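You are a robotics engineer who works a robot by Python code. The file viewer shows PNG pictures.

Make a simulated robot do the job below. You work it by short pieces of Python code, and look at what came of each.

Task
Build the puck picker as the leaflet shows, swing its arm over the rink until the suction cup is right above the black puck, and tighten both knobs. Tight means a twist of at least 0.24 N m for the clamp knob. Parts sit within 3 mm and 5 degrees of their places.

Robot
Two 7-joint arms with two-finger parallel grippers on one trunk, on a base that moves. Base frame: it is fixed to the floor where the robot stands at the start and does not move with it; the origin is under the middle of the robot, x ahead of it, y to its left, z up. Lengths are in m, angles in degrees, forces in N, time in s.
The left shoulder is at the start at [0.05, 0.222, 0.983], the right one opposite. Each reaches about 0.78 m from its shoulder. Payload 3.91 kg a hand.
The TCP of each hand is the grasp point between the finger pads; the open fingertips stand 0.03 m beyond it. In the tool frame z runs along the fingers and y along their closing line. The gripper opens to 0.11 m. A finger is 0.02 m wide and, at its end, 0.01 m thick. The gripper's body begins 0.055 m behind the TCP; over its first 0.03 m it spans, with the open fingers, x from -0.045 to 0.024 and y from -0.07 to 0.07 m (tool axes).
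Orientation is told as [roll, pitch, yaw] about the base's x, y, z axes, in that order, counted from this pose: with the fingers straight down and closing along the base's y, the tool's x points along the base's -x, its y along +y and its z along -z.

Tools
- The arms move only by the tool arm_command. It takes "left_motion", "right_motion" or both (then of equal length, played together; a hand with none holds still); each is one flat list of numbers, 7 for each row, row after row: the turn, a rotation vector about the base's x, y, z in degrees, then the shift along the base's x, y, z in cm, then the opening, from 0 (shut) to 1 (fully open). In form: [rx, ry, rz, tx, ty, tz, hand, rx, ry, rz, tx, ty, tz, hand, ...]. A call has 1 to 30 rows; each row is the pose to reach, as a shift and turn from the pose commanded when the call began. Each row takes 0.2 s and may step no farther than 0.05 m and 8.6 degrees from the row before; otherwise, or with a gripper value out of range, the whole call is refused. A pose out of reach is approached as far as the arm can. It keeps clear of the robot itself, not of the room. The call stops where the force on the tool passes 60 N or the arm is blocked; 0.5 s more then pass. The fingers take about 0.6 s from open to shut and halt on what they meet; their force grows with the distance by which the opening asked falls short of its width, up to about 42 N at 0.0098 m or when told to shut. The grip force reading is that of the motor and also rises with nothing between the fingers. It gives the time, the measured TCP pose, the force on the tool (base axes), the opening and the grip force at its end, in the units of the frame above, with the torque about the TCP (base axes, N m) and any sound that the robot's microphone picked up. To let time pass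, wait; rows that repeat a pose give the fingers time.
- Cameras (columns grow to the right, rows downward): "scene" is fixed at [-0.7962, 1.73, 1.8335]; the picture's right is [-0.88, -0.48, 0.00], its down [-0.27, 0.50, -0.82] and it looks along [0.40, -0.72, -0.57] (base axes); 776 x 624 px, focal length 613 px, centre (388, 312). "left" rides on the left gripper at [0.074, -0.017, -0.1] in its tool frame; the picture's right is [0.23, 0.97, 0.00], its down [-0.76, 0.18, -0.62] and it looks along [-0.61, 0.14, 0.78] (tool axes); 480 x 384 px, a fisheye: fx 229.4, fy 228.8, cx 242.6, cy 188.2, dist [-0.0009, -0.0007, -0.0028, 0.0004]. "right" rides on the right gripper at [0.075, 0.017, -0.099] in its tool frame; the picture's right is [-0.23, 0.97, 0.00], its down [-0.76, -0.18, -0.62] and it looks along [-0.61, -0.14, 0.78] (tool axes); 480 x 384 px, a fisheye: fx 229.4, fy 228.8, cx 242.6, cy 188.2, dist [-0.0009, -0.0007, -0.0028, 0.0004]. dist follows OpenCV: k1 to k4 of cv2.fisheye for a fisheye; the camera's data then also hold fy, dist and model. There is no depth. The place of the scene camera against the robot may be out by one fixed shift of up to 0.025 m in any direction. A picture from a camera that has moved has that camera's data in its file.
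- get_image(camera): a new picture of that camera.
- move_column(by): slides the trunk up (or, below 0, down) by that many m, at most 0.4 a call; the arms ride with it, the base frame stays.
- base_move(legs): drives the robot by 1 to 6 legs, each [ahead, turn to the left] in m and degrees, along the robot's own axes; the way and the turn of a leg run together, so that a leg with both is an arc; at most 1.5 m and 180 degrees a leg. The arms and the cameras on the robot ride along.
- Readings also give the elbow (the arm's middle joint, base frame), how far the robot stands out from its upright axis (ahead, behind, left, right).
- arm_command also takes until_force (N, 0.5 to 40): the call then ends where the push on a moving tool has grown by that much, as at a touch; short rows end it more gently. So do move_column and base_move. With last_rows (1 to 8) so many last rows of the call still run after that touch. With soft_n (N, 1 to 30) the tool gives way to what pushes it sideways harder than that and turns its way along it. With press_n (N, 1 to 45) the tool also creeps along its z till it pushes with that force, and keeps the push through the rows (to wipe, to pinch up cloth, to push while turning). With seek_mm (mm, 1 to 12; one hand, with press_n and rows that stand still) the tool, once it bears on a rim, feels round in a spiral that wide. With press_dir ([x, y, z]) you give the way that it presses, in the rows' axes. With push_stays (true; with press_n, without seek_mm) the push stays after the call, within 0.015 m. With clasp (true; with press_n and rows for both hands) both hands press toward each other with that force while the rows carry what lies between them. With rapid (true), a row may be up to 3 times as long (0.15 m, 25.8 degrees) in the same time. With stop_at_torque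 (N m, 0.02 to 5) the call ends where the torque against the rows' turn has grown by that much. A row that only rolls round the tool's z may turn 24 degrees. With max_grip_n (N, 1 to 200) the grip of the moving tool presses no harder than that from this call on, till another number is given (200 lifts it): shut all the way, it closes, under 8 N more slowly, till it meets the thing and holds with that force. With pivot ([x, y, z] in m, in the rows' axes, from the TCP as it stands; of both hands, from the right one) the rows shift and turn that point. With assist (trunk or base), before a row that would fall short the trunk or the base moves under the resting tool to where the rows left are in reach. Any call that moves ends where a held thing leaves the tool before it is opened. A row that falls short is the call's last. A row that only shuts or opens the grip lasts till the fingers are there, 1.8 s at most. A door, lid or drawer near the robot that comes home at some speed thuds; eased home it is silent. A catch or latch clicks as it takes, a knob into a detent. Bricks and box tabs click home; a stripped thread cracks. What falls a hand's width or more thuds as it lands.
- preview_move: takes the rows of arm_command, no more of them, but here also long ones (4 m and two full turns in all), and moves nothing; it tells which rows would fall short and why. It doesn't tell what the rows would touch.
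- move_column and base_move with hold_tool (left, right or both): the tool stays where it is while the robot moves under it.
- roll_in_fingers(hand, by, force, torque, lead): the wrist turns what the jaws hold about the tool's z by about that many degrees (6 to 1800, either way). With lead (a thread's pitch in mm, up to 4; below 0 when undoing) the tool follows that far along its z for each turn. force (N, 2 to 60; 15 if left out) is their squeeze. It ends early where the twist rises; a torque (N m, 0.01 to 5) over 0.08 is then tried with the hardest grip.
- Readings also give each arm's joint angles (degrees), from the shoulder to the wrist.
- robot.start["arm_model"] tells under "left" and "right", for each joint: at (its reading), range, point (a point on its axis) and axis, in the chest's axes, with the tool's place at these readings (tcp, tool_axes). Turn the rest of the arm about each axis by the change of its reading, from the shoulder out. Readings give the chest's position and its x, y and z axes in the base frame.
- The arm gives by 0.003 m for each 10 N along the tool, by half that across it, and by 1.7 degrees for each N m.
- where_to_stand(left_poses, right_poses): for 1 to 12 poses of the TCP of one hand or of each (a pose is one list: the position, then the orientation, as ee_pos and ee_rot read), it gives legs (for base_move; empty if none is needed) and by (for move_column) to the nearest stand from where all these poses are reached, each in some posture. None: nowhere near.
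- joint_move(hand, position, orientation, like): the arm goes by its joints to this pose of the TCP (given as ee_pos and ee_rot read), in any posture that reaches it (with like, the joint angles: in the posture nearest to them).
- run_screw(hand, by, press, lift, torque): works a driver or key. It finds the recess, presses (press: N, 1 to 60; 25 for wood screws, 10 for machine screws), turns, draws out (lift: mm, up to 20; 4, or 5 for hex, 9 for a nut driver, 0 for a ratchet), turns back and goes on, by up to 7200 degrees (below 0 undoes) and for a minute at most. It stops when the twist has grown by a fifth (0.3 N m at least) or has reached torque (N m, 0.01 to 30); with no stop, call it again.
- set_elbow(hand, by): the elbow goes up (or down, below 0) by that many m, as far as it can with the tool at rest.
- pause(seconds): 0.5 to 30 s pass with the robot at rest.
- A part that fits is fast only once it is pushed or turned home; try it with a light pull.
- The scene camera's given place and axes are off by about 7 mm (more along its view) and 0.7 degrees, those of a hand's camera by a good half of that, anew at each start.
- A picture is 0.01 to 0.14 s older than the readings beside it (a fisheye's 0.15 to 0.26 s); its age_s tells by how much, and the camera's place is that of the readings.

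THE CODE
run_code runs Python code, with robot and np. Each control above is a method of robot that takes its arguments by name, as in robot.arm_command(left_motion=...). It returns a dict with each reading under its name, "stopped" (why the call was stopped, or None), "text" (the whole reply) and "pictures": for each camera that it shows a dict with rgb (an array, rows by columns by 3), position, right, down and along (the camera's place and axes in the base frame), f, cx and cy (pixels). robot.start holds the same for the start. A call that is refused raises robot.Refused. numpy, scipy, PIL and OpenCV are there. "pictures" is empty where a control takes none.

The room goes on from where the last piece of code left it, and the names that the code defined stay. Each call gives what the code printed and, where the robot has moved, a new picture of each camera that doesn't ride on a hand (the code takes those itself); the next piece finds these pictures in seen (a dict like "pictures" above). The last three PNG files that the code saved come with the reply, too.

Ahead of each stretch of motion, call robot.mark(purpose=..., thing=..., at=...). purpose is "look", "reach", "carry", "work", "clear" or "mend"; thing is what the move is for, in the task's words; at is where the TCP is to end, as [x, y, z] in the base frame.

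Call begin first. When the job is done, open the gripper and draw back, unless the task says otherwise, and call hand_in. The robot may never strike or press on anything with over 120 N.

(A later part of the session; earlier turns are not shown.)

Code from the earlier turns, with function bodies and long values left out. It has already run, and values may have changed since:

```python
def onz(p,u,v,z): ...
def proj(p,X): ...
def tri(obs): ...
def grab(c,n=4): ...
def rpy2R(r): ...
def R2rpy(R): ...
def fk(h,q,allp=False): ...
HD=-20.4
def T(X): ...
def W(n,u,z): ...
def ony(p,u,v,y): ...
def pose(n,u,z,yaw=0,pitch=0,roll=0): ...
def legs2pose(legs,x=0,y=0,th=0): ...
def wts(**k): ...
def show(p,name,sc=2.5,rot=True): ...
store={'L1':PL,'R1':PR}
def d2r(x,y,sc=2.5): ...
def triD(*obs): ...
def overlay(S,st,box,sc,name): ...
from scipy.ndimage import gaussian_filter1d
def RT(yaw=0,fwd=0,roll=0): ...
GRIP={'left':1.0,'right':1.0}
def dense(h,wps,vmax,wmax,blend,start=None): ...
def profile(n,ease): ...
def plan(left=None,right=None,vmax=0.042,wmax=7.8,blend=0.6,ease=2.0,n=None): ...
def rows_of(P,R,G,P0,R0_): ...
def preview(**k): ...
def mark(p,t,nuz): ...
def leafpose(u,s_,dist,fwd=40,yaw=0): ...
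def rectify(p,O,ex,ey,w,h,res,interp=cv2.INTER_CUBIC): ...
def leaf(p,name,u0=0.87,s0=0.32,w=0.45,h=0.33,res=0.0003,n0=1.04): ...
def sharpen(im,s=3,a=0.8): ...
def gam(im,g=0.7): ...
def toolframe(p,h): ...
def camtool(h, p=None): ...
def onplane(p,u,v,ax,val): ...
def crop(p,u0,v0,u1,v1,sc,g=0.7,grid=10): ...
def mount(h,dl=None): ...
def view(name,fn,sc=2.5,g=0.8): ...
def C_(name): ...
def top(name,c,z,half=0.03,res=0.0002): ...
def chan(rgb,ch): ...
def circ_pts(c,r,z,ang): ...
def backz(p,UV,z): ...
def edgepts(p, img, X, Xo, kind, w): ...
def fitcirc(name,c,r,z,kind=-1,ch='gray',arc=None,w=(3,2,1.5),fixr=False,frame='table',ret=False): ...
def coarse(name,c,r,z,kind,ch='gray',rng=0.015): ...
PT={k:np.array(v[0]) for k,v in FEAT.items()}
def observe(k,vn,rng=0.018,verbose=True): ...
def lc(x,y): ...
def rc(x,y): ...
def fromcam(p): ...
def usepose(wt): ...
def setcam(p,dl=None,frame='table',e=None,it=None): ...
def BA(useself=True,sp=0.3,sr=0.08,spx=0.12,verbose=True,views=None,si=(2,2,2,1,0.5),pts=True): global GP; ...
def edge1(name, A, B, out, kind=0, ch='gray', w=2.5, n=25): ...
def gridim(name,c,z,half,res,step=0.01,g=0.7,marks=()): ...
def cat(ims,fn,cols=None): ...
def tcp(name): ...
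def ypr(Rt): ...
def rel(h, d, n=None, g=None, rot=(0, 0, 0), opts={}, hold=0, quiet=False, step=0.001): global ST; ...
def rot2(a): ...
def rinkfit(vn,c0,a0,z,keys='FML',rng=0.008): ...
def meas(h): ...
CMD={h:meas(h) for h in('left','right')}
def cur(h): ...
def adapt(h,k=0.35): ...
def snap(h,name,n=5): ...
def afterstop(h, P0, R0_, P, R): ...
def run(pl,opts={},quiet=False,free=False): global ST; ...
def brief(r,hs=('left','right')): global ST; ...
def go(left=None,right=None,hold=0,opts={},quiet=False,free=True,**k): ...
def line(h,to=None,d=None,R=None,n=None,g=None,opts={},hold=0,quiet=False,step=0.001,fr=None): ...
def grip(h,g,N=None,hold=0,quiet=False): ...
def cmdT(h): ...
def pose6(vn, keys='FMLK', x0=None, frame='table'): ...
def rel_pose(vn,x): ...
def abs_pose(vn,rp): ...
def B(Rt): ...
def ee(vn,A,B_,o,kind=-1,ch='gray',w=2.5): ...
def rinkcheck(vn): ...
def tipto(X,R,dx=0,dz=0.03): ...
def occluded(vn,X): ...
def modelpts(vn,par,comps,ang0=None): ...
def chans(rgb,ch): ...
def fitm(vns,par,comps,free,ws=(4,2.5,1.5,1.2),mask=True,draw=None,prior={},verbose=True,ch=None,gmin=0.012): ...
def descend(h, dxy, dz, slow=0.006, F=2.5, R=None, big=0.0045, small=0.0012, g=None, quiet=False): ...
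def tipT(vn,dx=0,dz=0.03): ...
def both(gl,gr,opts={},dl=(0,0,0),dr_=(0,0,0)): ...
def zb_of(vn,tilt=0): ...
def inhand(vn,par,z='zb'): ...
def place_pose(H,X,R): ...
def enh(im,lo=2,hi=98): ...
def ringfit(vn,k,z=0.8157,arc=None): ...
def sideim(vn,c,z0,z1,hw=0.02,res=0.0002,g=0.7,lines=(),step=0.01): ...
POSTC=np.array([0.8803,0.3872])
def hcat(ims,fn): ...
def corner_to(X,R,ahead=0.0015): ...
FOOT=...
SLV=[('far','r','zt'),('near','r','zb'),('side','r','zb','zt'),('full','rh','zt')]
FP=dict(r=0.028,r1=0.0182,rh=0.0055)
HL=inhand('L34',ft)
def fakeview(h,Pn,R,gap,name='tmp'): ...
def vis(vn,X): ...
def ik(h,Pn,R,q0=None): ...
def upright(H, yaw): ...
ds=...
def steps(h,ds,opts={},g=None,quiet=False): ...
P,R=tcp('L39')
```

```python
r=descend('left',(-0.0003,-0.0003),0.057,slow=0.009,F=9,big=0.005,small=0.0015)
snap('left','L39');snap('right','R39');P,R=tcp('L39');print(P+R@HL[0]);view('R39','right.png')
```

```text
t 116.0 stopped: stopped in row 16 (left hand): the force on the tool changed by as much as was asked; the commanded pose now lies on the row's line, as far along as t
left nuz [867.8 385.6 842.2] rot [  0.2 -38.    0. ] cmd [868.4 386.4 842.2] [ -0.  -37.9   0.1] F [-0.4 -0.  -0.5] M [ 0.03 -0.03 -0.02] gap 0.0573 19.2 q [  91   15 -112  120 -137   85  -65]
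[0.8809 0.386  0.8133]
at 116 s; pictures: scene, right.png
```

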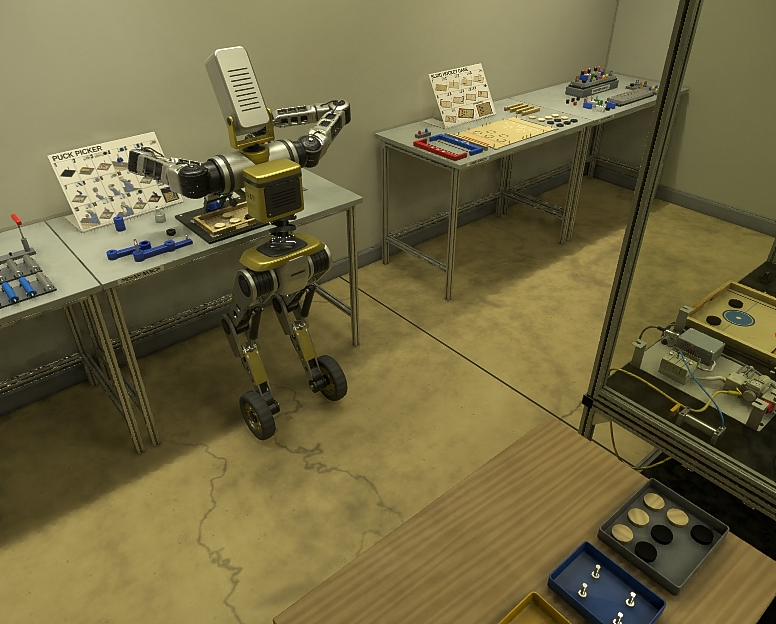

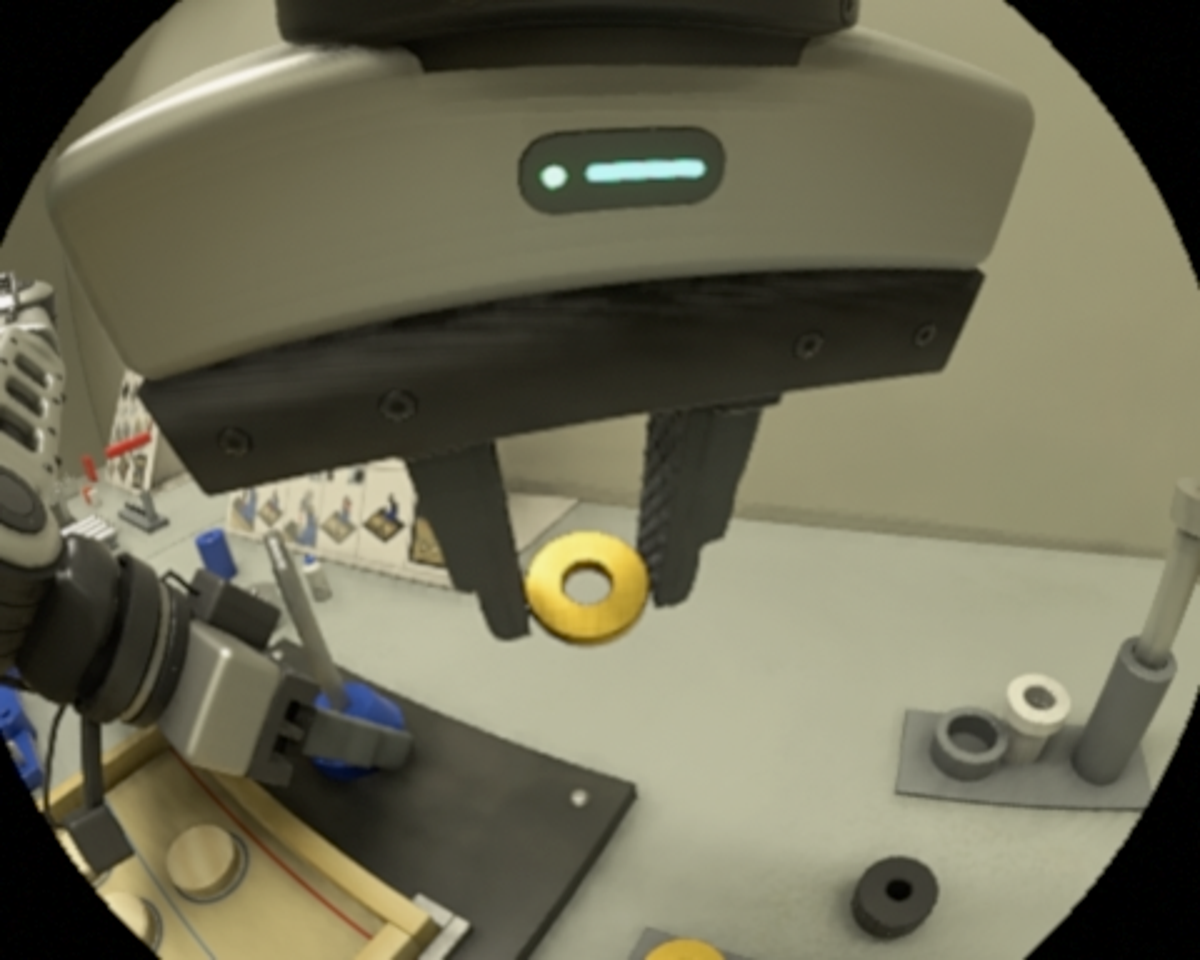

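```python
cl=cmdT('left');SL=np.array([0.964,0.739])
lw=[(cl+[-0.04,0,0.045],None,0.66),((0.815,0.50,0.93),RT(3,22),0.55),((0.94,0.71,0.92),RT(8,2),0.47),((*SL,0.905),RT(8),0.47),((*SL,0.886),RT(8),0.47)]
pv=preview(left=lw)
if 'every row' in pv['text']:
    mark('clear','the blue foot',cl+[-0.04,0,0.045]);grip('left',0.66,quiet=True)
    mark('reach','the blue sleeve',(*SL,0.861))
    r=go(left=lw,vmax=0.038,blend=0.5)
    snap('left','L40');snap('right','R40');dr=[]
    sl=fitm('L40',dict(n=SL[0],u=SL[1],r=0.017,zb=0.80,zt=0.848,rh=0.0054),SLV,['n','u','r','zt','rh'],draw=dr,ws=(5,3,2,1.2));print(tipT('L40'))
    fitm('R40',dict(FP,n=POSTC[0],u=POSTC[1],zb=0.812,zc=0.822,zt=0.840),FOOT[:3],['n','u','r','zt'],draw=dr,ws=(3,2,1.2))
    cat(dr,'a.png');view('L40','left.png')
```

```text
preview 14 rows: every row is in reach
t 120.2 stopped: None
left nuz [963.9 738.6 885.2] rot [-0.1  0.   8.2] cmd [964.  738.9 885.7] [-0.  -0.   8.1] F [-0.1  0.1  0.1] M [ 0.    0.   -0.01] gap 0.0522 0.1 q [  95   58 -101   82  -86   84 -148]
['L40'] {'n': 965.95, 'u': 736.82, 'r': 17.45, 'zt': 849.52, 'rh': 6.2} med 0.2 n 114
[0.965  0.7388 0.8552]
['R40'] {'n': 881.64, 'u': 389.08, 'r': 29.37, 'zt': 841.57} med 0.03 n 57
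at 120 s; pictures: scene, a.png, left.png
```

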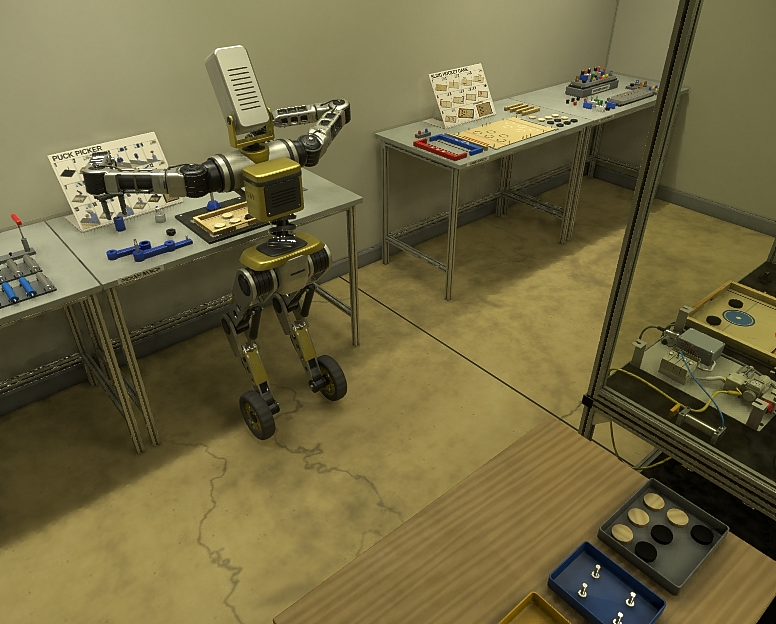

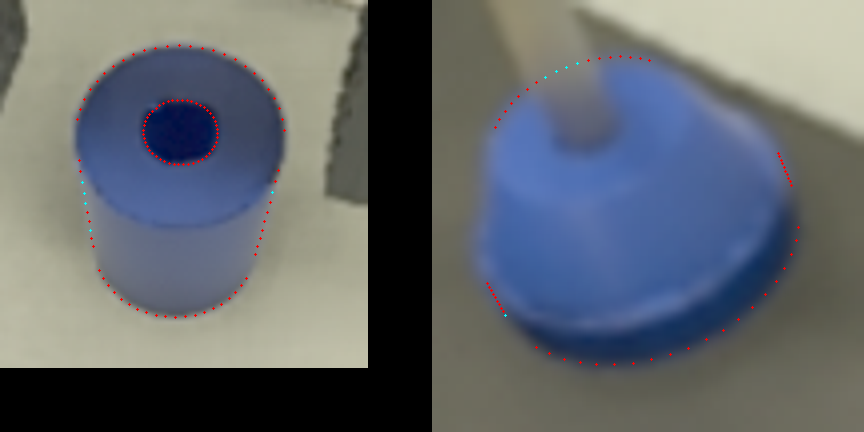

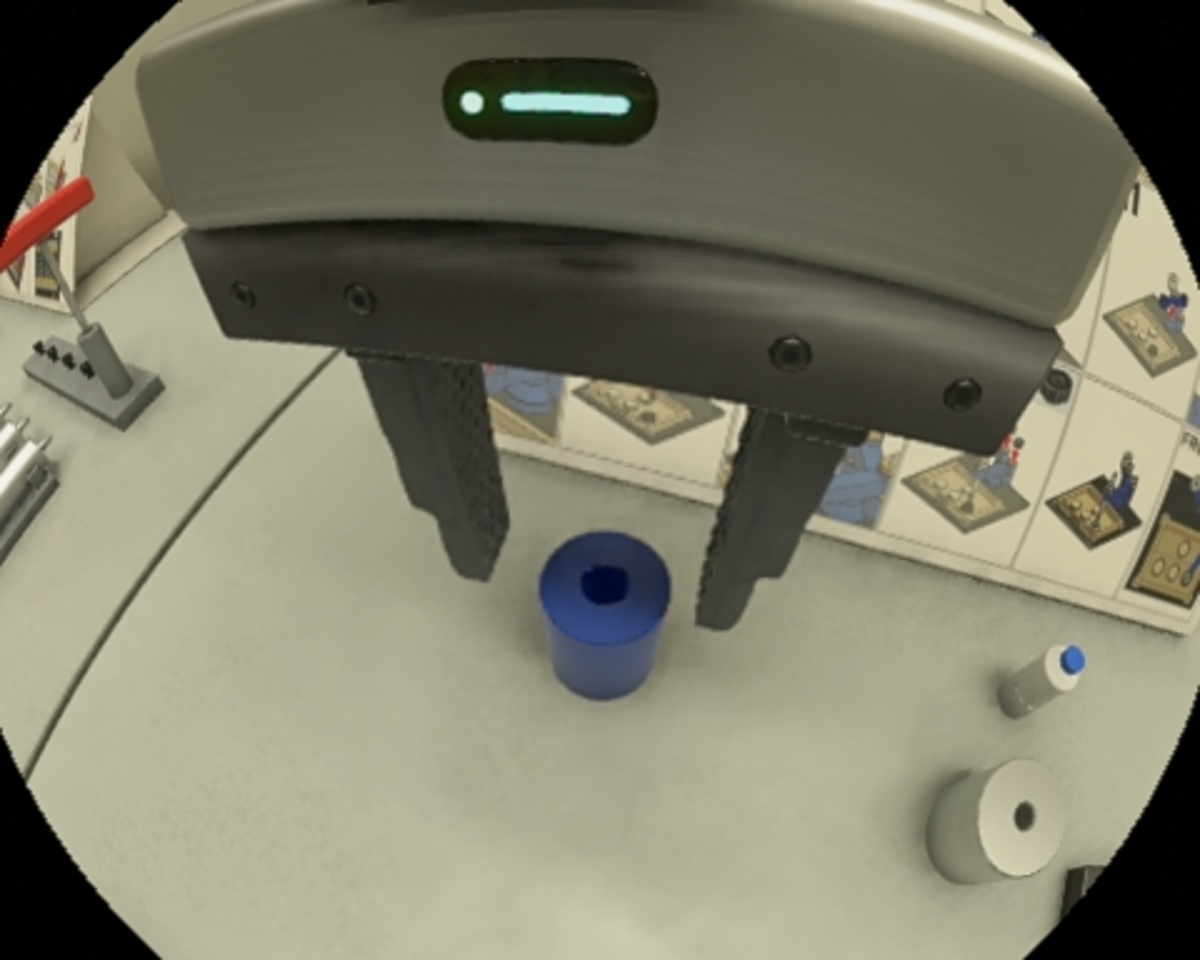

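```python
t=tipT('L40');r=descend('left',(sl['n']-t[0],sl['u']-t[1]),0.023,slow=0.002,quiet=True);print(r['stopped'])
r=grip('left',0,15)
snap('left','L41');dr=[];P,R=tcp('L41');z0=P[2]-(T(meas('left')[0])[2]-0.831)-0.0305
sl=fitm('L41',dict(sl,zb=z0,zt=z0+0.049),SLV,['n','u','r','zt','rh'],draw=dr,ws=(5,3,2,1.2));HL=inhand('L41',sl);cat(dr,'b.png')
RL=upright(HL,0);hl=place_pose(HL,(*POSTC,0.954),RL);cl=cmdT('left');print(hl,R2rpy(RL)-[0,0,HD])
lw=[(cl+[0,0,0.06],None),((0.91,0.58,1.02),RT(3)),(hl+[0,0.03,0.015],RL),(hl+[0,0,0.008],RL),(hl,RL)]
pv=preview(left=lw)
if 'every row' in pv['text'] and not r['stopped'] and 0.03<r['left_finger_gap']<0.04:
    mark('carry','the blue sleeve',hl-[0,0,0.114])
    r=go(left=lw,vmax=0.036,blend=0.5,ease=2.5)
    snap('left','L42');snap('right','R42');view('L42','left.png')
    P,R=tcp('L42');print(P+R@HL[0],R@HL[1])
    hcat([sideim('L42',POSTC,0.86,1.01,0.03,0.00015,lines=(-0.005,0.005,-0.0175,0.0175)),sideim('R42',POSTC,0.86,1.01,0.03,0.00015,lines=(-0.005,0.005,-0.0175,0.0175))],'a.png')
```

```text
None
t 123.9 stopped: None
left nuz [964.2 736.7 861.1] rot [-0.1  0.   8.2] cmd [964.9 736.9 862.7] [-0.  -0.   8.1] F [ 0.1 -0.1  0.2] M [ 0.   -0.01  0.02] gap 0.0355 12.1 q [  92   57 -101   81  -87   81 -148]
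 > left_mean force [-0.07, 0.08, -0.1]
 > right_mean force [0.02, 0.09, -0.37]
['L41'] {'n': 964.07, 'u': 738.32, 'r': 16.68, 'zt': 850.65, 'rh': 6.29} med 0.2 n 103
in hand [ 1.42 -0.13 60.6 ] axis [-0.0005 -0.0024 -1.    ]
[0.8817 0.3875 1.0146] [-0.1376 -0.028   0.0001]
preview 13 rows: every row is in reach
t 127.3 stopped: None
left nuz [ 884.7  385.9 1011.8] rot [ 0.  -0.3 -0.2] cmd [ 882.7  386.9 1013.6] [-0.1 -0.1 -0.1] F [-0.3  0.4 -1.2] M [-0.02 -0.01 -0.01] gap 0.0355 12.8 q [ 110   17  -93   92  -71   91 -105]
[0.8841 0.3879 0.9509] [-0.0045  0.0004  1.    ]
at 127 s; pictures: scene, b.png, left.png, a.png
```

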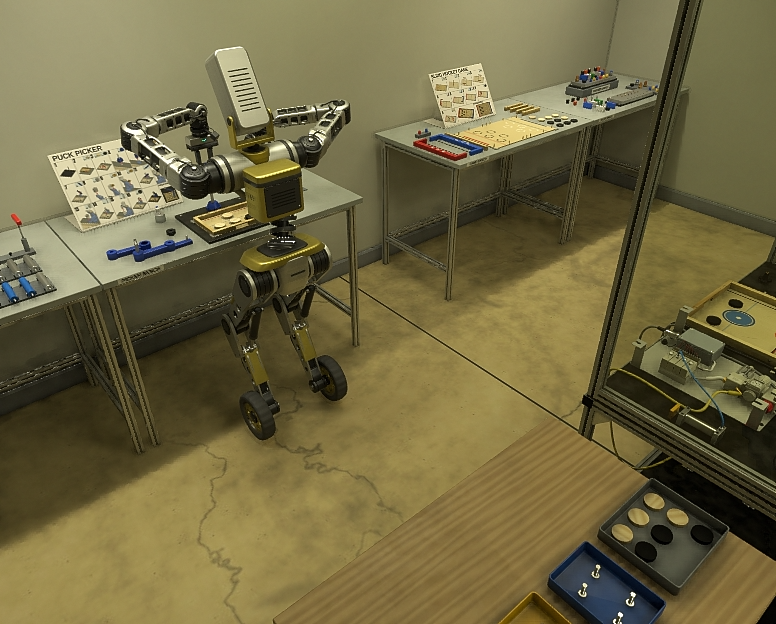

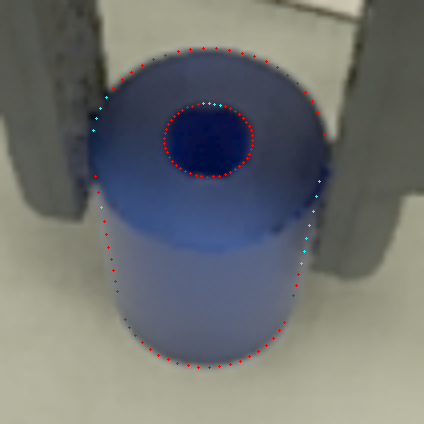

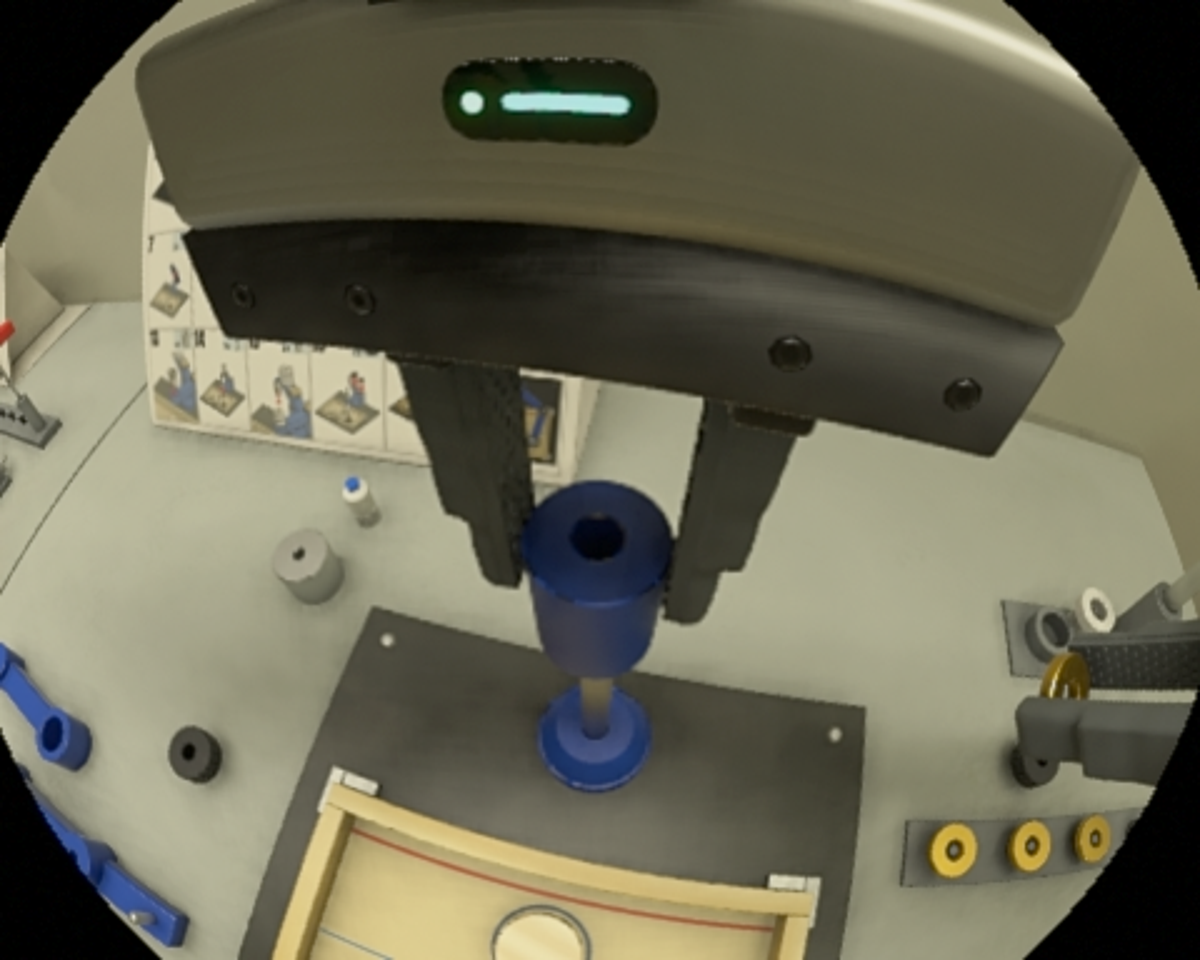

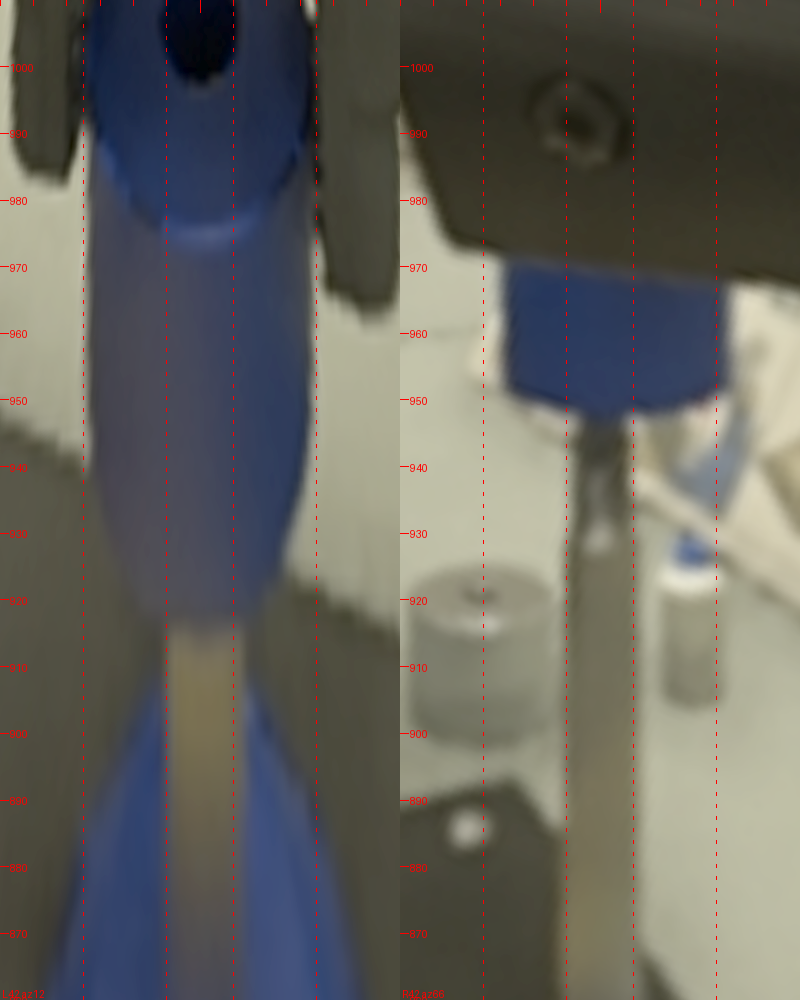

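```python
def lat(vn,c,r,z0,z1,w=0.004,ch=None,guess=0.0,sides=(1,1)):
    p=C_(vn);d=np.array(c[:2])-p['position'][:2];D=np.linalg.norm(d);d/=D;ex=np.array([d[1],-d[0],0]);res=0.00005;hw=r+w+abs(guess)+0.003
    im=rectify(dict(p,rgb=p['rgb'].astype(np.float32)),np.array([c[0],c[1],z1])-ex*hw,ex,np.array([0,0,-1.]),2*hw,z1-z0,res)
    px=np.linalg.norm(np.r_[c[:2],(z0+z1)/2]-p['position'])/229
    im=np.clip(im,0,255);g=np.sqrt(sum(gaussian_filter1d(a.mean(0),0.35*px/res,order=1)**2 for a in chans(im,ch)))
    x=(np.arange(len(g))+0.5)*res-hw;ra=r/np.sqrt(1-(r/D)**2)
    cs=np.arange(guess-w,guess+w,res);sc=sum(sd*np.interp(cs+sg*ra,x,gaussian_filter1d(g,0.5*px/res))**0.5 for sg,sd in zip((-1,1),sides));c0=cs[sc.argmax()];e=[]
    for sg in(-1,1):
        m=np.abs(x-c0-sg*ra)<max(0.9*px,0.0007);e.append(x[m][g[m].argmax()])
    if not sides[0]: e[0]=e[1]-2*ra
    if not sides[1]: e[1]=e[0]+2*ra
    return (e[0]+e[1])/2,(e[1]-e[0])/2*r/ra,ex[:2]
def offs(specs,c,verbose=True):
    A=[];b=[]
    for vn,part,tgt in specs:
        a1,w1,ex=lat(vn,c,*part[:3],**(part[3] if len(part)>3 else {}));a2,w2,_=lat(vn,c,*tgt[:3],**(tgt[3] if len(tgt)>3 else {}));A.append(ex);b.append(a1-a2)
        if verbose: print(vn,'part %.2f (r %.2f) target %.2f (r %.2f) diff %.2f'%(a1*1e3,w1*1e3,a2*1e3,w2*1e3,(a1-a2)*1e3),ex.round(2))
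    d=np.linalg.lstsq(np.array(A),np.array(b),rcond=None)[0];print('part - target (n,u) mm',(d*1000).round(2));return d
d=offs([('L42',(0.0168,0.955,0.975),(0.0052,0.875,0.905)),('R42',(0.0168,0.954,0.965),(0.0052,0.895,0.92))],POSTC)
r=line('left',d=(-d[0]*0.9,-d[1]*0.9,-0.001),n=3)
snap('left','L43');snap('right','R43')
d=offs([('L43',(0.0168,0.955,0.975),(0.0052,0.875,0.905)),('R43',(0.0168,0.954,0.965),(0.0052,0.895,0.92))],POSTC)
```

```text
L42 part -0.02 (r 16.33) target 0.78 (r 5.88) diff -0.80 [ 0.2  -0.98]
R42 part 2.45 (r 16.94) target 0.30 (r 5.57) diff 2.15 [ 0.91 -0.4 ]
part - target (n,u) mm [2.99 1.44]
t 128.3 stopped: None
left nuz [ 879.6  387.1 1012. ] rot [ 0.  -0.3 -0.2] cmd [ 880.   385.6 1012.6] [-0.1 -0.1 -0.1] F [ 0.   0.  -0.8] M [0.01 0.01 0.  ] gap 0.0355 12.5 q [ 110   17  -93   93  -71   91 -104]
L43 part -1.00 (r 17.30) target -0.22 (r 5.79) diff -0.77 [ 0.19 -0.98]
R43 part -0.60 (r 17.14) target 0.43 (r 5.60) diff -1.02 [ 0.91 -0.4 ]
part - target (n,u) mm [-0.85  0.62]
at 128 s; pictures: scene
```

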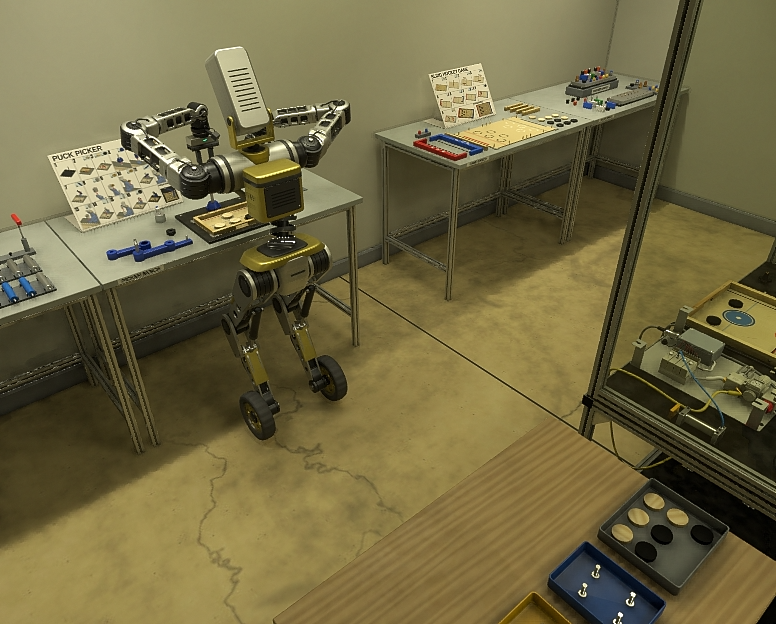

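```python
r=descend('left',(0.0006,-0.0006),0.030,slow=0.028,small=0.002,F=6)
snap('left','L44');snap('right','R44');P,R=tcp('L44');zb=(P+R@HL[0])[2];print(zb)
d=offs([('L44',(0.0168,zb+0.004,zb+0.022),(0.0052,0.86,0.88)),('R44',(0.0168,zb+0.003,zb+0.02),(0.0052,0.885,0.905))],POSTC)
```

```text
t 131.6 stopped: None
left nuz [878.6 385.9 984.6] rot [-0.2 -0.5 -0.1] cmd [880.6 385.  982.6] [-0.1 -0.1 -0.1] F [ 2.4 -0.5 -0.4] M [-0.02 -0.06  0.  ] gap 0.0358 12.5 q [ 107   18  -95   96  -74   88 -103]
0.9217820839243519
L44 part 1.15 (r 17.42) target 1.53 (r 5.39) diff -0.37 [ 0.21 -0.98]
R44 part -0.02 (r 17.26) target 0.33 (r 5.60) diff -0.35 [ 0.92 -0.4 ]
part - target (n,u) mm [-0.24  0.33]
at 132 s; pictures: scene
```

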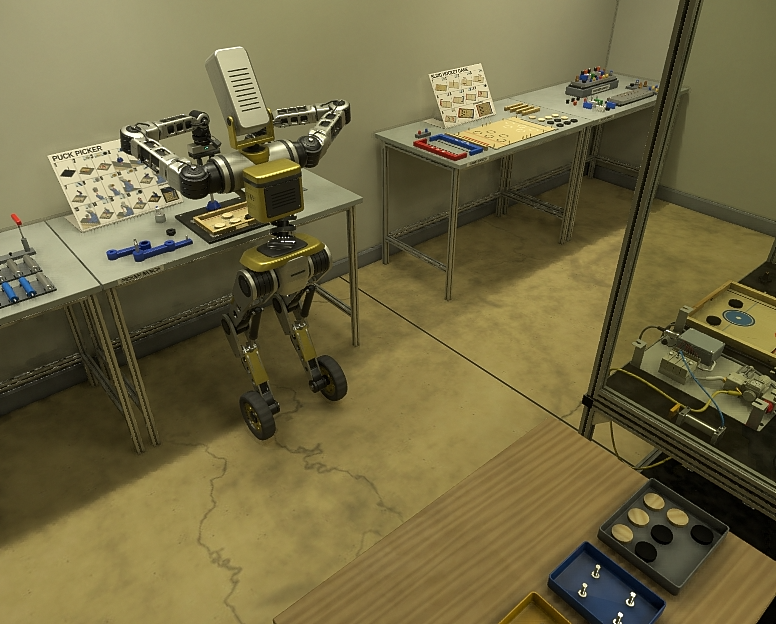

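```python
r=descend('left',(0.0006,0),0.086,slow=0.009,F=9,big=0.005,small=0.0015)
snap('left','L45');snap('right','R45');P,R=tcp('L45');print(P+R@HL[0]);view('R45','right.png')
```

```text
t 136.6 stopped: stopped in row 22 (left hand): the force on the tool changed by as much as was asked; the commanded pose now lies on the row's line, as far along as t
left nuz [880.7 386.6 904.7] rot [-0.1 -0.3 -0.1] cmd [881.2 385.  904.7] [-0.1 -0.1 -0.1] F [0.8 0.2 0.1] M [-0.    0.01  0.03] gap 0.0359 12.5 q [  99   17 -101   97  -83   80 -101]
[0.8797 0.3863 0.8431]
at 137 s; pictures: scene, right.png
```

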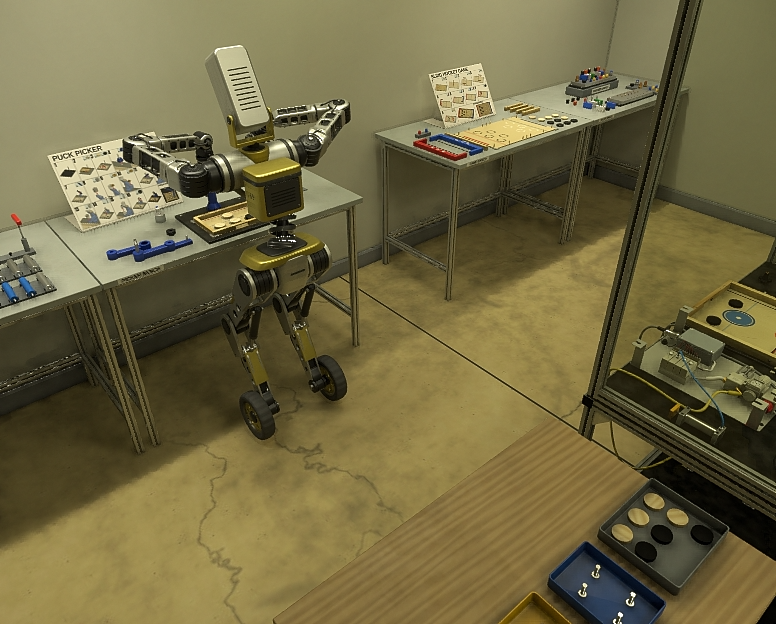

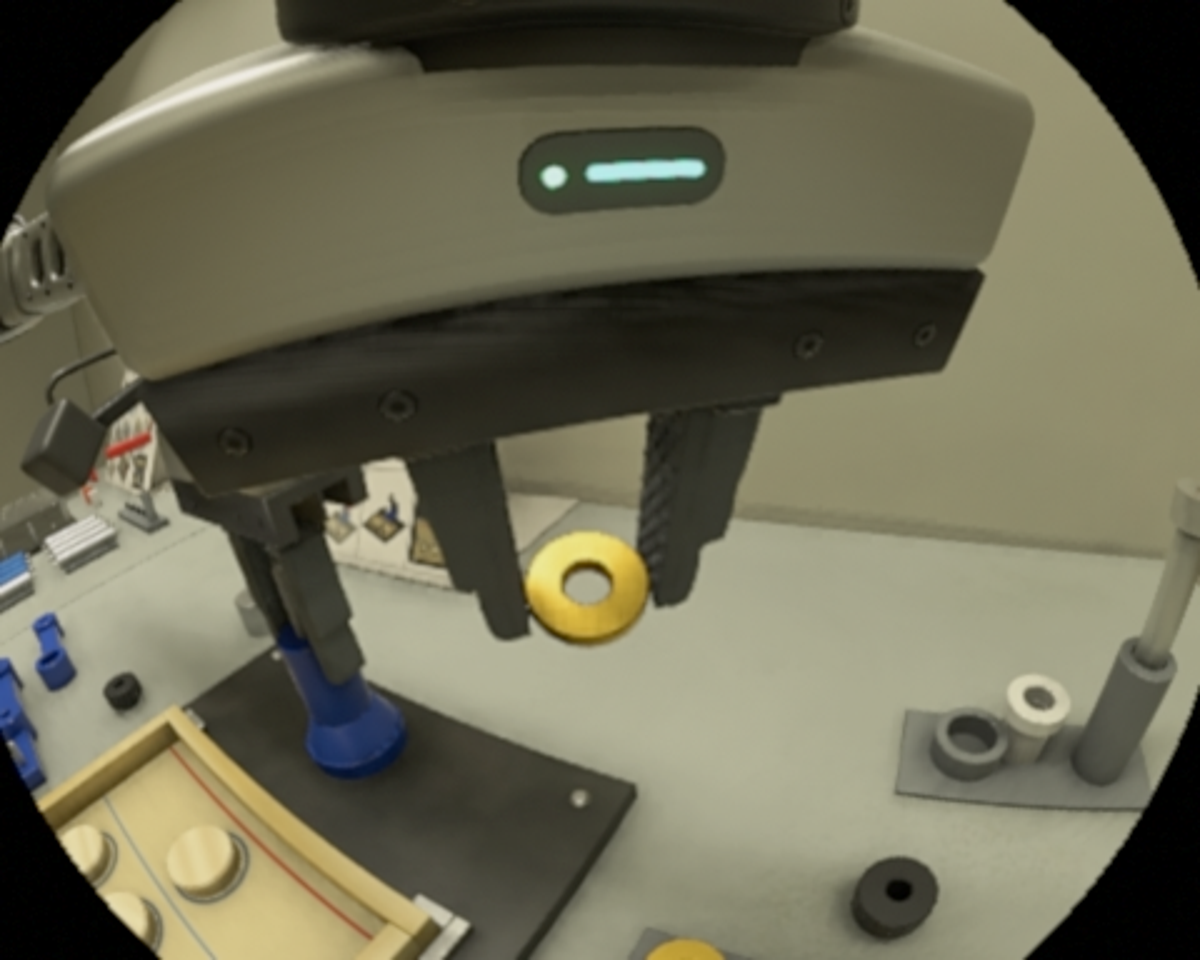

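```python
FT3=[('near','r','zb'),('near','r1','zt')]
for vn in('L42','L43','L44'):
    P,R=tcp(vn);print(vn,'sleeve bottom',((P+R@HL[0])*1000).round(1),'ee-cam',((T(store[vn]['P0'])-P)*1000).round(1))
    fitm(vn,dict(FP,n=0.881,u=0.387,zb=0.812,zc=0.822,zt=0.8405),[('full','r','zc')],['n','u','r'],ws=(2.5,1.5,1.2))
    for k in('screwL','screwR'):
        o=fitcirc(vn,PT[k],0.003,0.814,-1,'gray');print(k,(o['c']*1000).round(1))
dr=[]
HUB=[('full','rh','zt'),('far','r','zt')]
h1=fitm(['L10','L18','L2','L42'],dict(n=0.684,u=0.664,r=0.018,rh=0.006,zt=0.83),HUB,['n','u','r','rh','zt'],draw=dr,ws=(4,3,2,1.2))
h2=fitm(['L15','L16','L28','L2'],dict(n=0.754,u=0.848,r=0.017,rh=0.006,zt=0.83),HUB,['n','u','r','rh','zt'],draw=dr,ws=(5,3,2,1.2))
h3=fitm(['L15','L16','L10','L2'],dict(n=0.743,u=0.727,r=0.02,rh=0.014,zt=0.83),HUB,['n','u','r','rh','zt'],draw=dr,ws=(5,3,2,1.2))
cat(dr,'a.png',4)
hcat([sideim('L10',(0.684,0.664),0.78,0.89,0.04,0.00015),sideim('L18',(0.684,0.596),0.78,0.89,0.03,0.00015),sideim('R40',(0.684,0.784),0.78,0.89,0.03,0.00015),sideim('L2',(0.684,0.784),0.78,0.89,0.03,0.00015)],'b.png')
```

```text
L42 sleeve bottom [884.1 387.9 950.9] ee-cam [-0.5 -2.3  0.3]
['L42'] {'n': 882.65, 'u': 386.79, 'r': 27.0} med 0.13 n 43
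screwL [905.9 515.4]
screwR [905.8 257.1]
L43 sleeve bottom [879.2 387.5 951.6] ee-cam [-0.7 -0.8 -0.2]
['L43'] {'n': 882.17, 'u': 388.1, 'r': 27.22} med 0.17 n 46
screwL [905.2 516.7]
screwR [905.2 257.8]
L44 sleeve bottom [878.8 385.7 921.8] ee-cam [-1.  -0.2  2.2]
['L44'] {'n': 881.8, 'u': 385.87, 'r': 28.85} med 0.15 n 40
screwL [905.4 514. ]
screwR [905.  256.6]
['L10', 'L18', 'L2', 'L42'] {'n': 683.8, 'u': 661.68, 'r': 17.53, 'rh': 5.47, 'zt': 828.18} med 0.23 n 163
['L15', 'L16', 'L28', 'L2'] {'n': 754.61, 'u': 849.35, 'r': 10.2, 'rh': 7.15, 'zt': 829.04} med 0.42 n 116
['L15', 'L16', 'L10', 'L2'] {'n': 744.95, 'u': 723.41, 'r': 16.61, 'rh': 15.19, 'zt': 831.41} med 0.35 n 171
at 137 s; pictures: a.png, b.png
```

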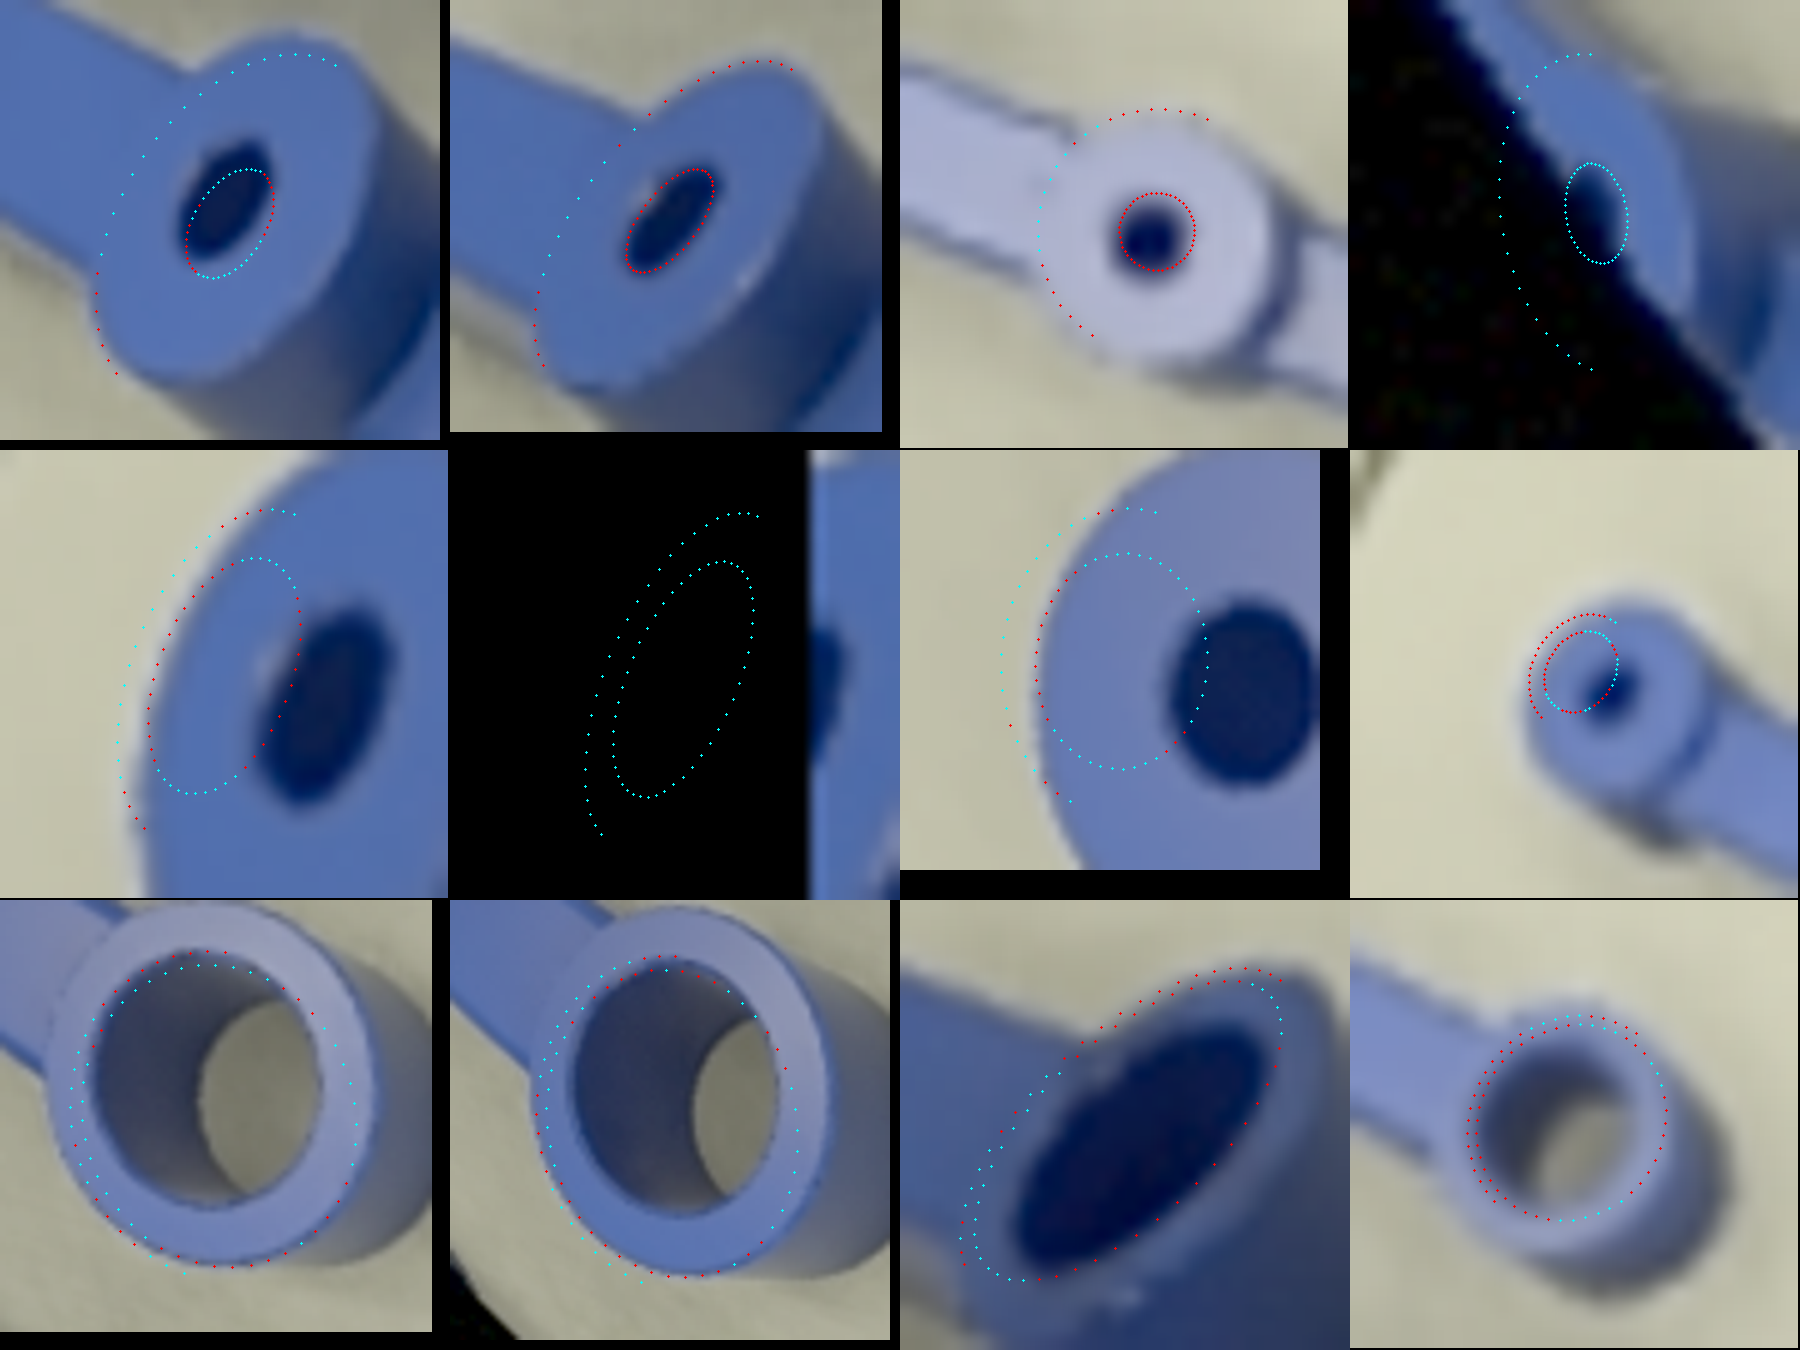

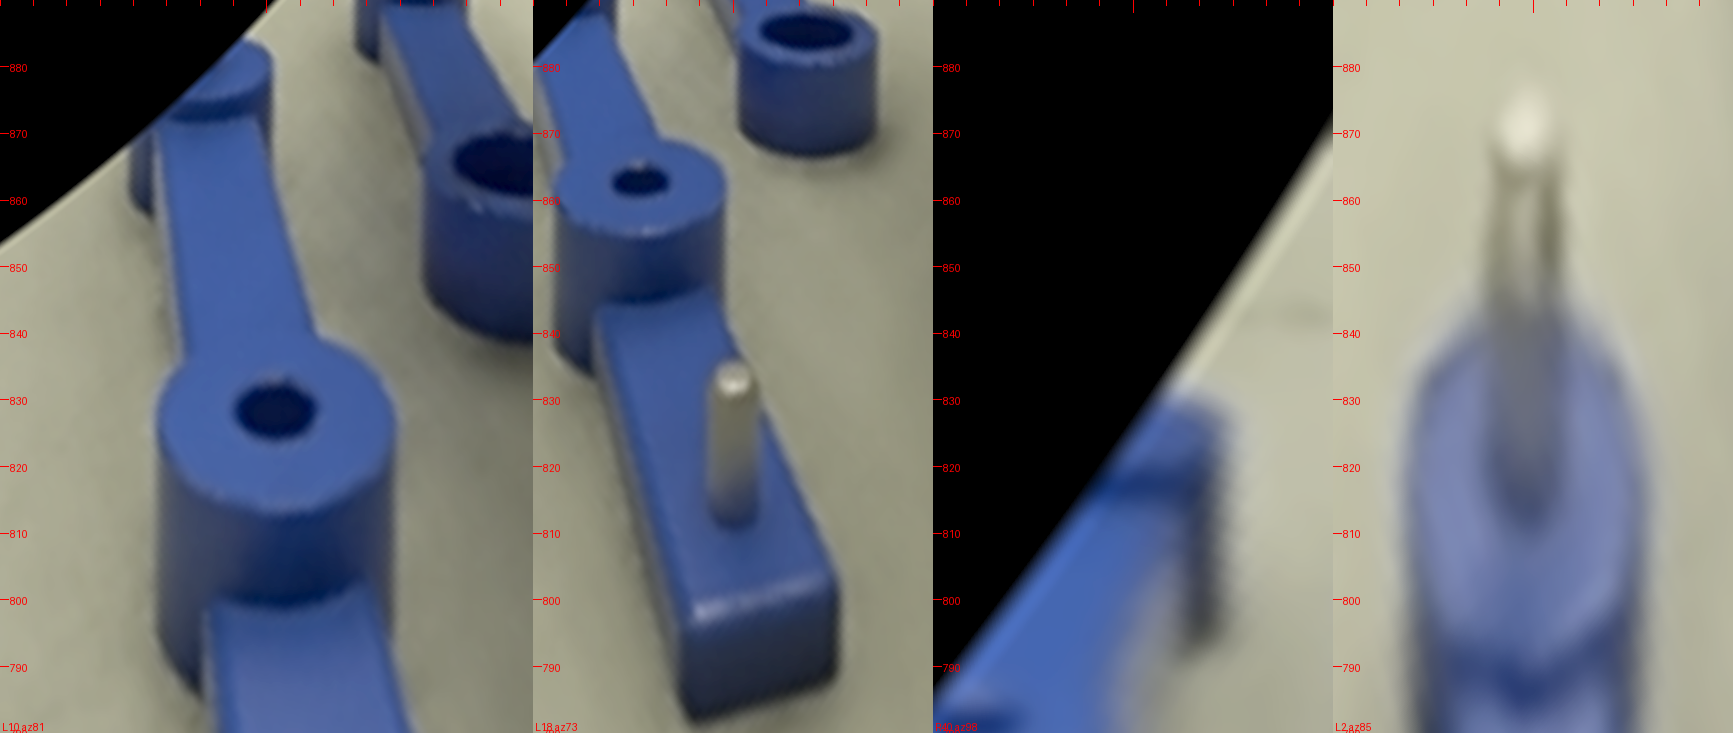

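```python
def triR(*obs):
    X,e=tri([(C_(v),*d2r(x,y)) for v,x,y in obs]);print((X*1000).round(1),[a.tolist() for a in e]);return X
rodtip=triR(('R1',763,417),('L1',1070,461),('L2',1104,526),('R18',1191,317))
bush=triR(('R1',689,511),('R2',747,571),('R5',596,504),('R18',1037,559),('R37',1038,696),('L42',1097,607))
ring=triR(('R1',661,537),('R2',715,597),('R5',562,535),('R18',968,588),('R37',968,731))
cap=triR(('L2',559,499),('R2',211,676),('L40',1073,658),('L42',352,483),('L37',292,622))
fe=triR(('L15',55,636),('L28',229,770),('L2',247,637),('L10',36,391))
fb=triR(('L15',282,815),('L16',214,810),('L10',118,422),('L2',335,686))
knL=triR(('L15',807,755),('L16',846,744),('L28',1096,846),('L42',189,751),('L10',367,388))
knR=triR(('R18',889,718),('R23',249,529),('R37',898,888),('R5',550,644))
wt=triR(('L21',966,523),('L28',1107,468),('L40',1024,816),('L42',298,553),('L37',215,665))
hcat([sideim('R18',rodtip,0.79,0.98,0.03),sideim('R37',rodtip,0.79,0.98,0.03),sideim('L2',rodtip,0.79,0.98,0.03),sideim('R18',bush,0.79,0.98,0.03),sideim('L37',cap,0.79,0.98,0.02),sideim('L10',knL,0.79,0.98,0.025)],'a.png')
```

```text
[990.3   6.3 965.6] [[1.2, 0.1], [0.5, -0.0], [-1.6, -0.1], [0.1, -1.4]]
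[999.7  51.9 839.5] [[0.0, 0.4], [0.4, 0.5], [0.8, 0.4], [-0.7, -0.1], [0.2, -1.8], [-0.5, -0.8]]
[987.7  84.6 823.3] [[0.0, 0.1], [-0.0, 0.0], [1.6, 0.3], [-1.1, 0.0], [-0.9, -1.6]]
[992.4 575.  838.4] [[-0.1, 0.0], [0.0, 0.9], [0.5, -2.5], [0.3, 0.2], [0.1, -0.0]]
[756.6 841.7 827.1] [[-0.0, 0.3], [1.6, -0.9], [-0.4, 0.4], [0.1, -0.5]]
[746.5 726.4 827.2] [[-3.5, -2.4], [0.7, -2.2], [0.9, -1.6], [0.3, 1.9]]
[795.  610.2 818.8] [[-1.1, 0.4], [-0.4, 0.5], [0.6, -1.8], [0.2, 0.9], [0.0, -0.7]]
[898.9 110.1 817.5] [[-1.4, 0.1], [0.2, -1.0], [0.2, -1.1], [0.7, 0.7]]
[937.6 590.5 831.4] [[-0.0, 1.5], [-0.7, -1.7], [1.5, -1.0], [0.1, 0.7], [-0.4, 0.3]]
at 137 s; pictures: a.png
```

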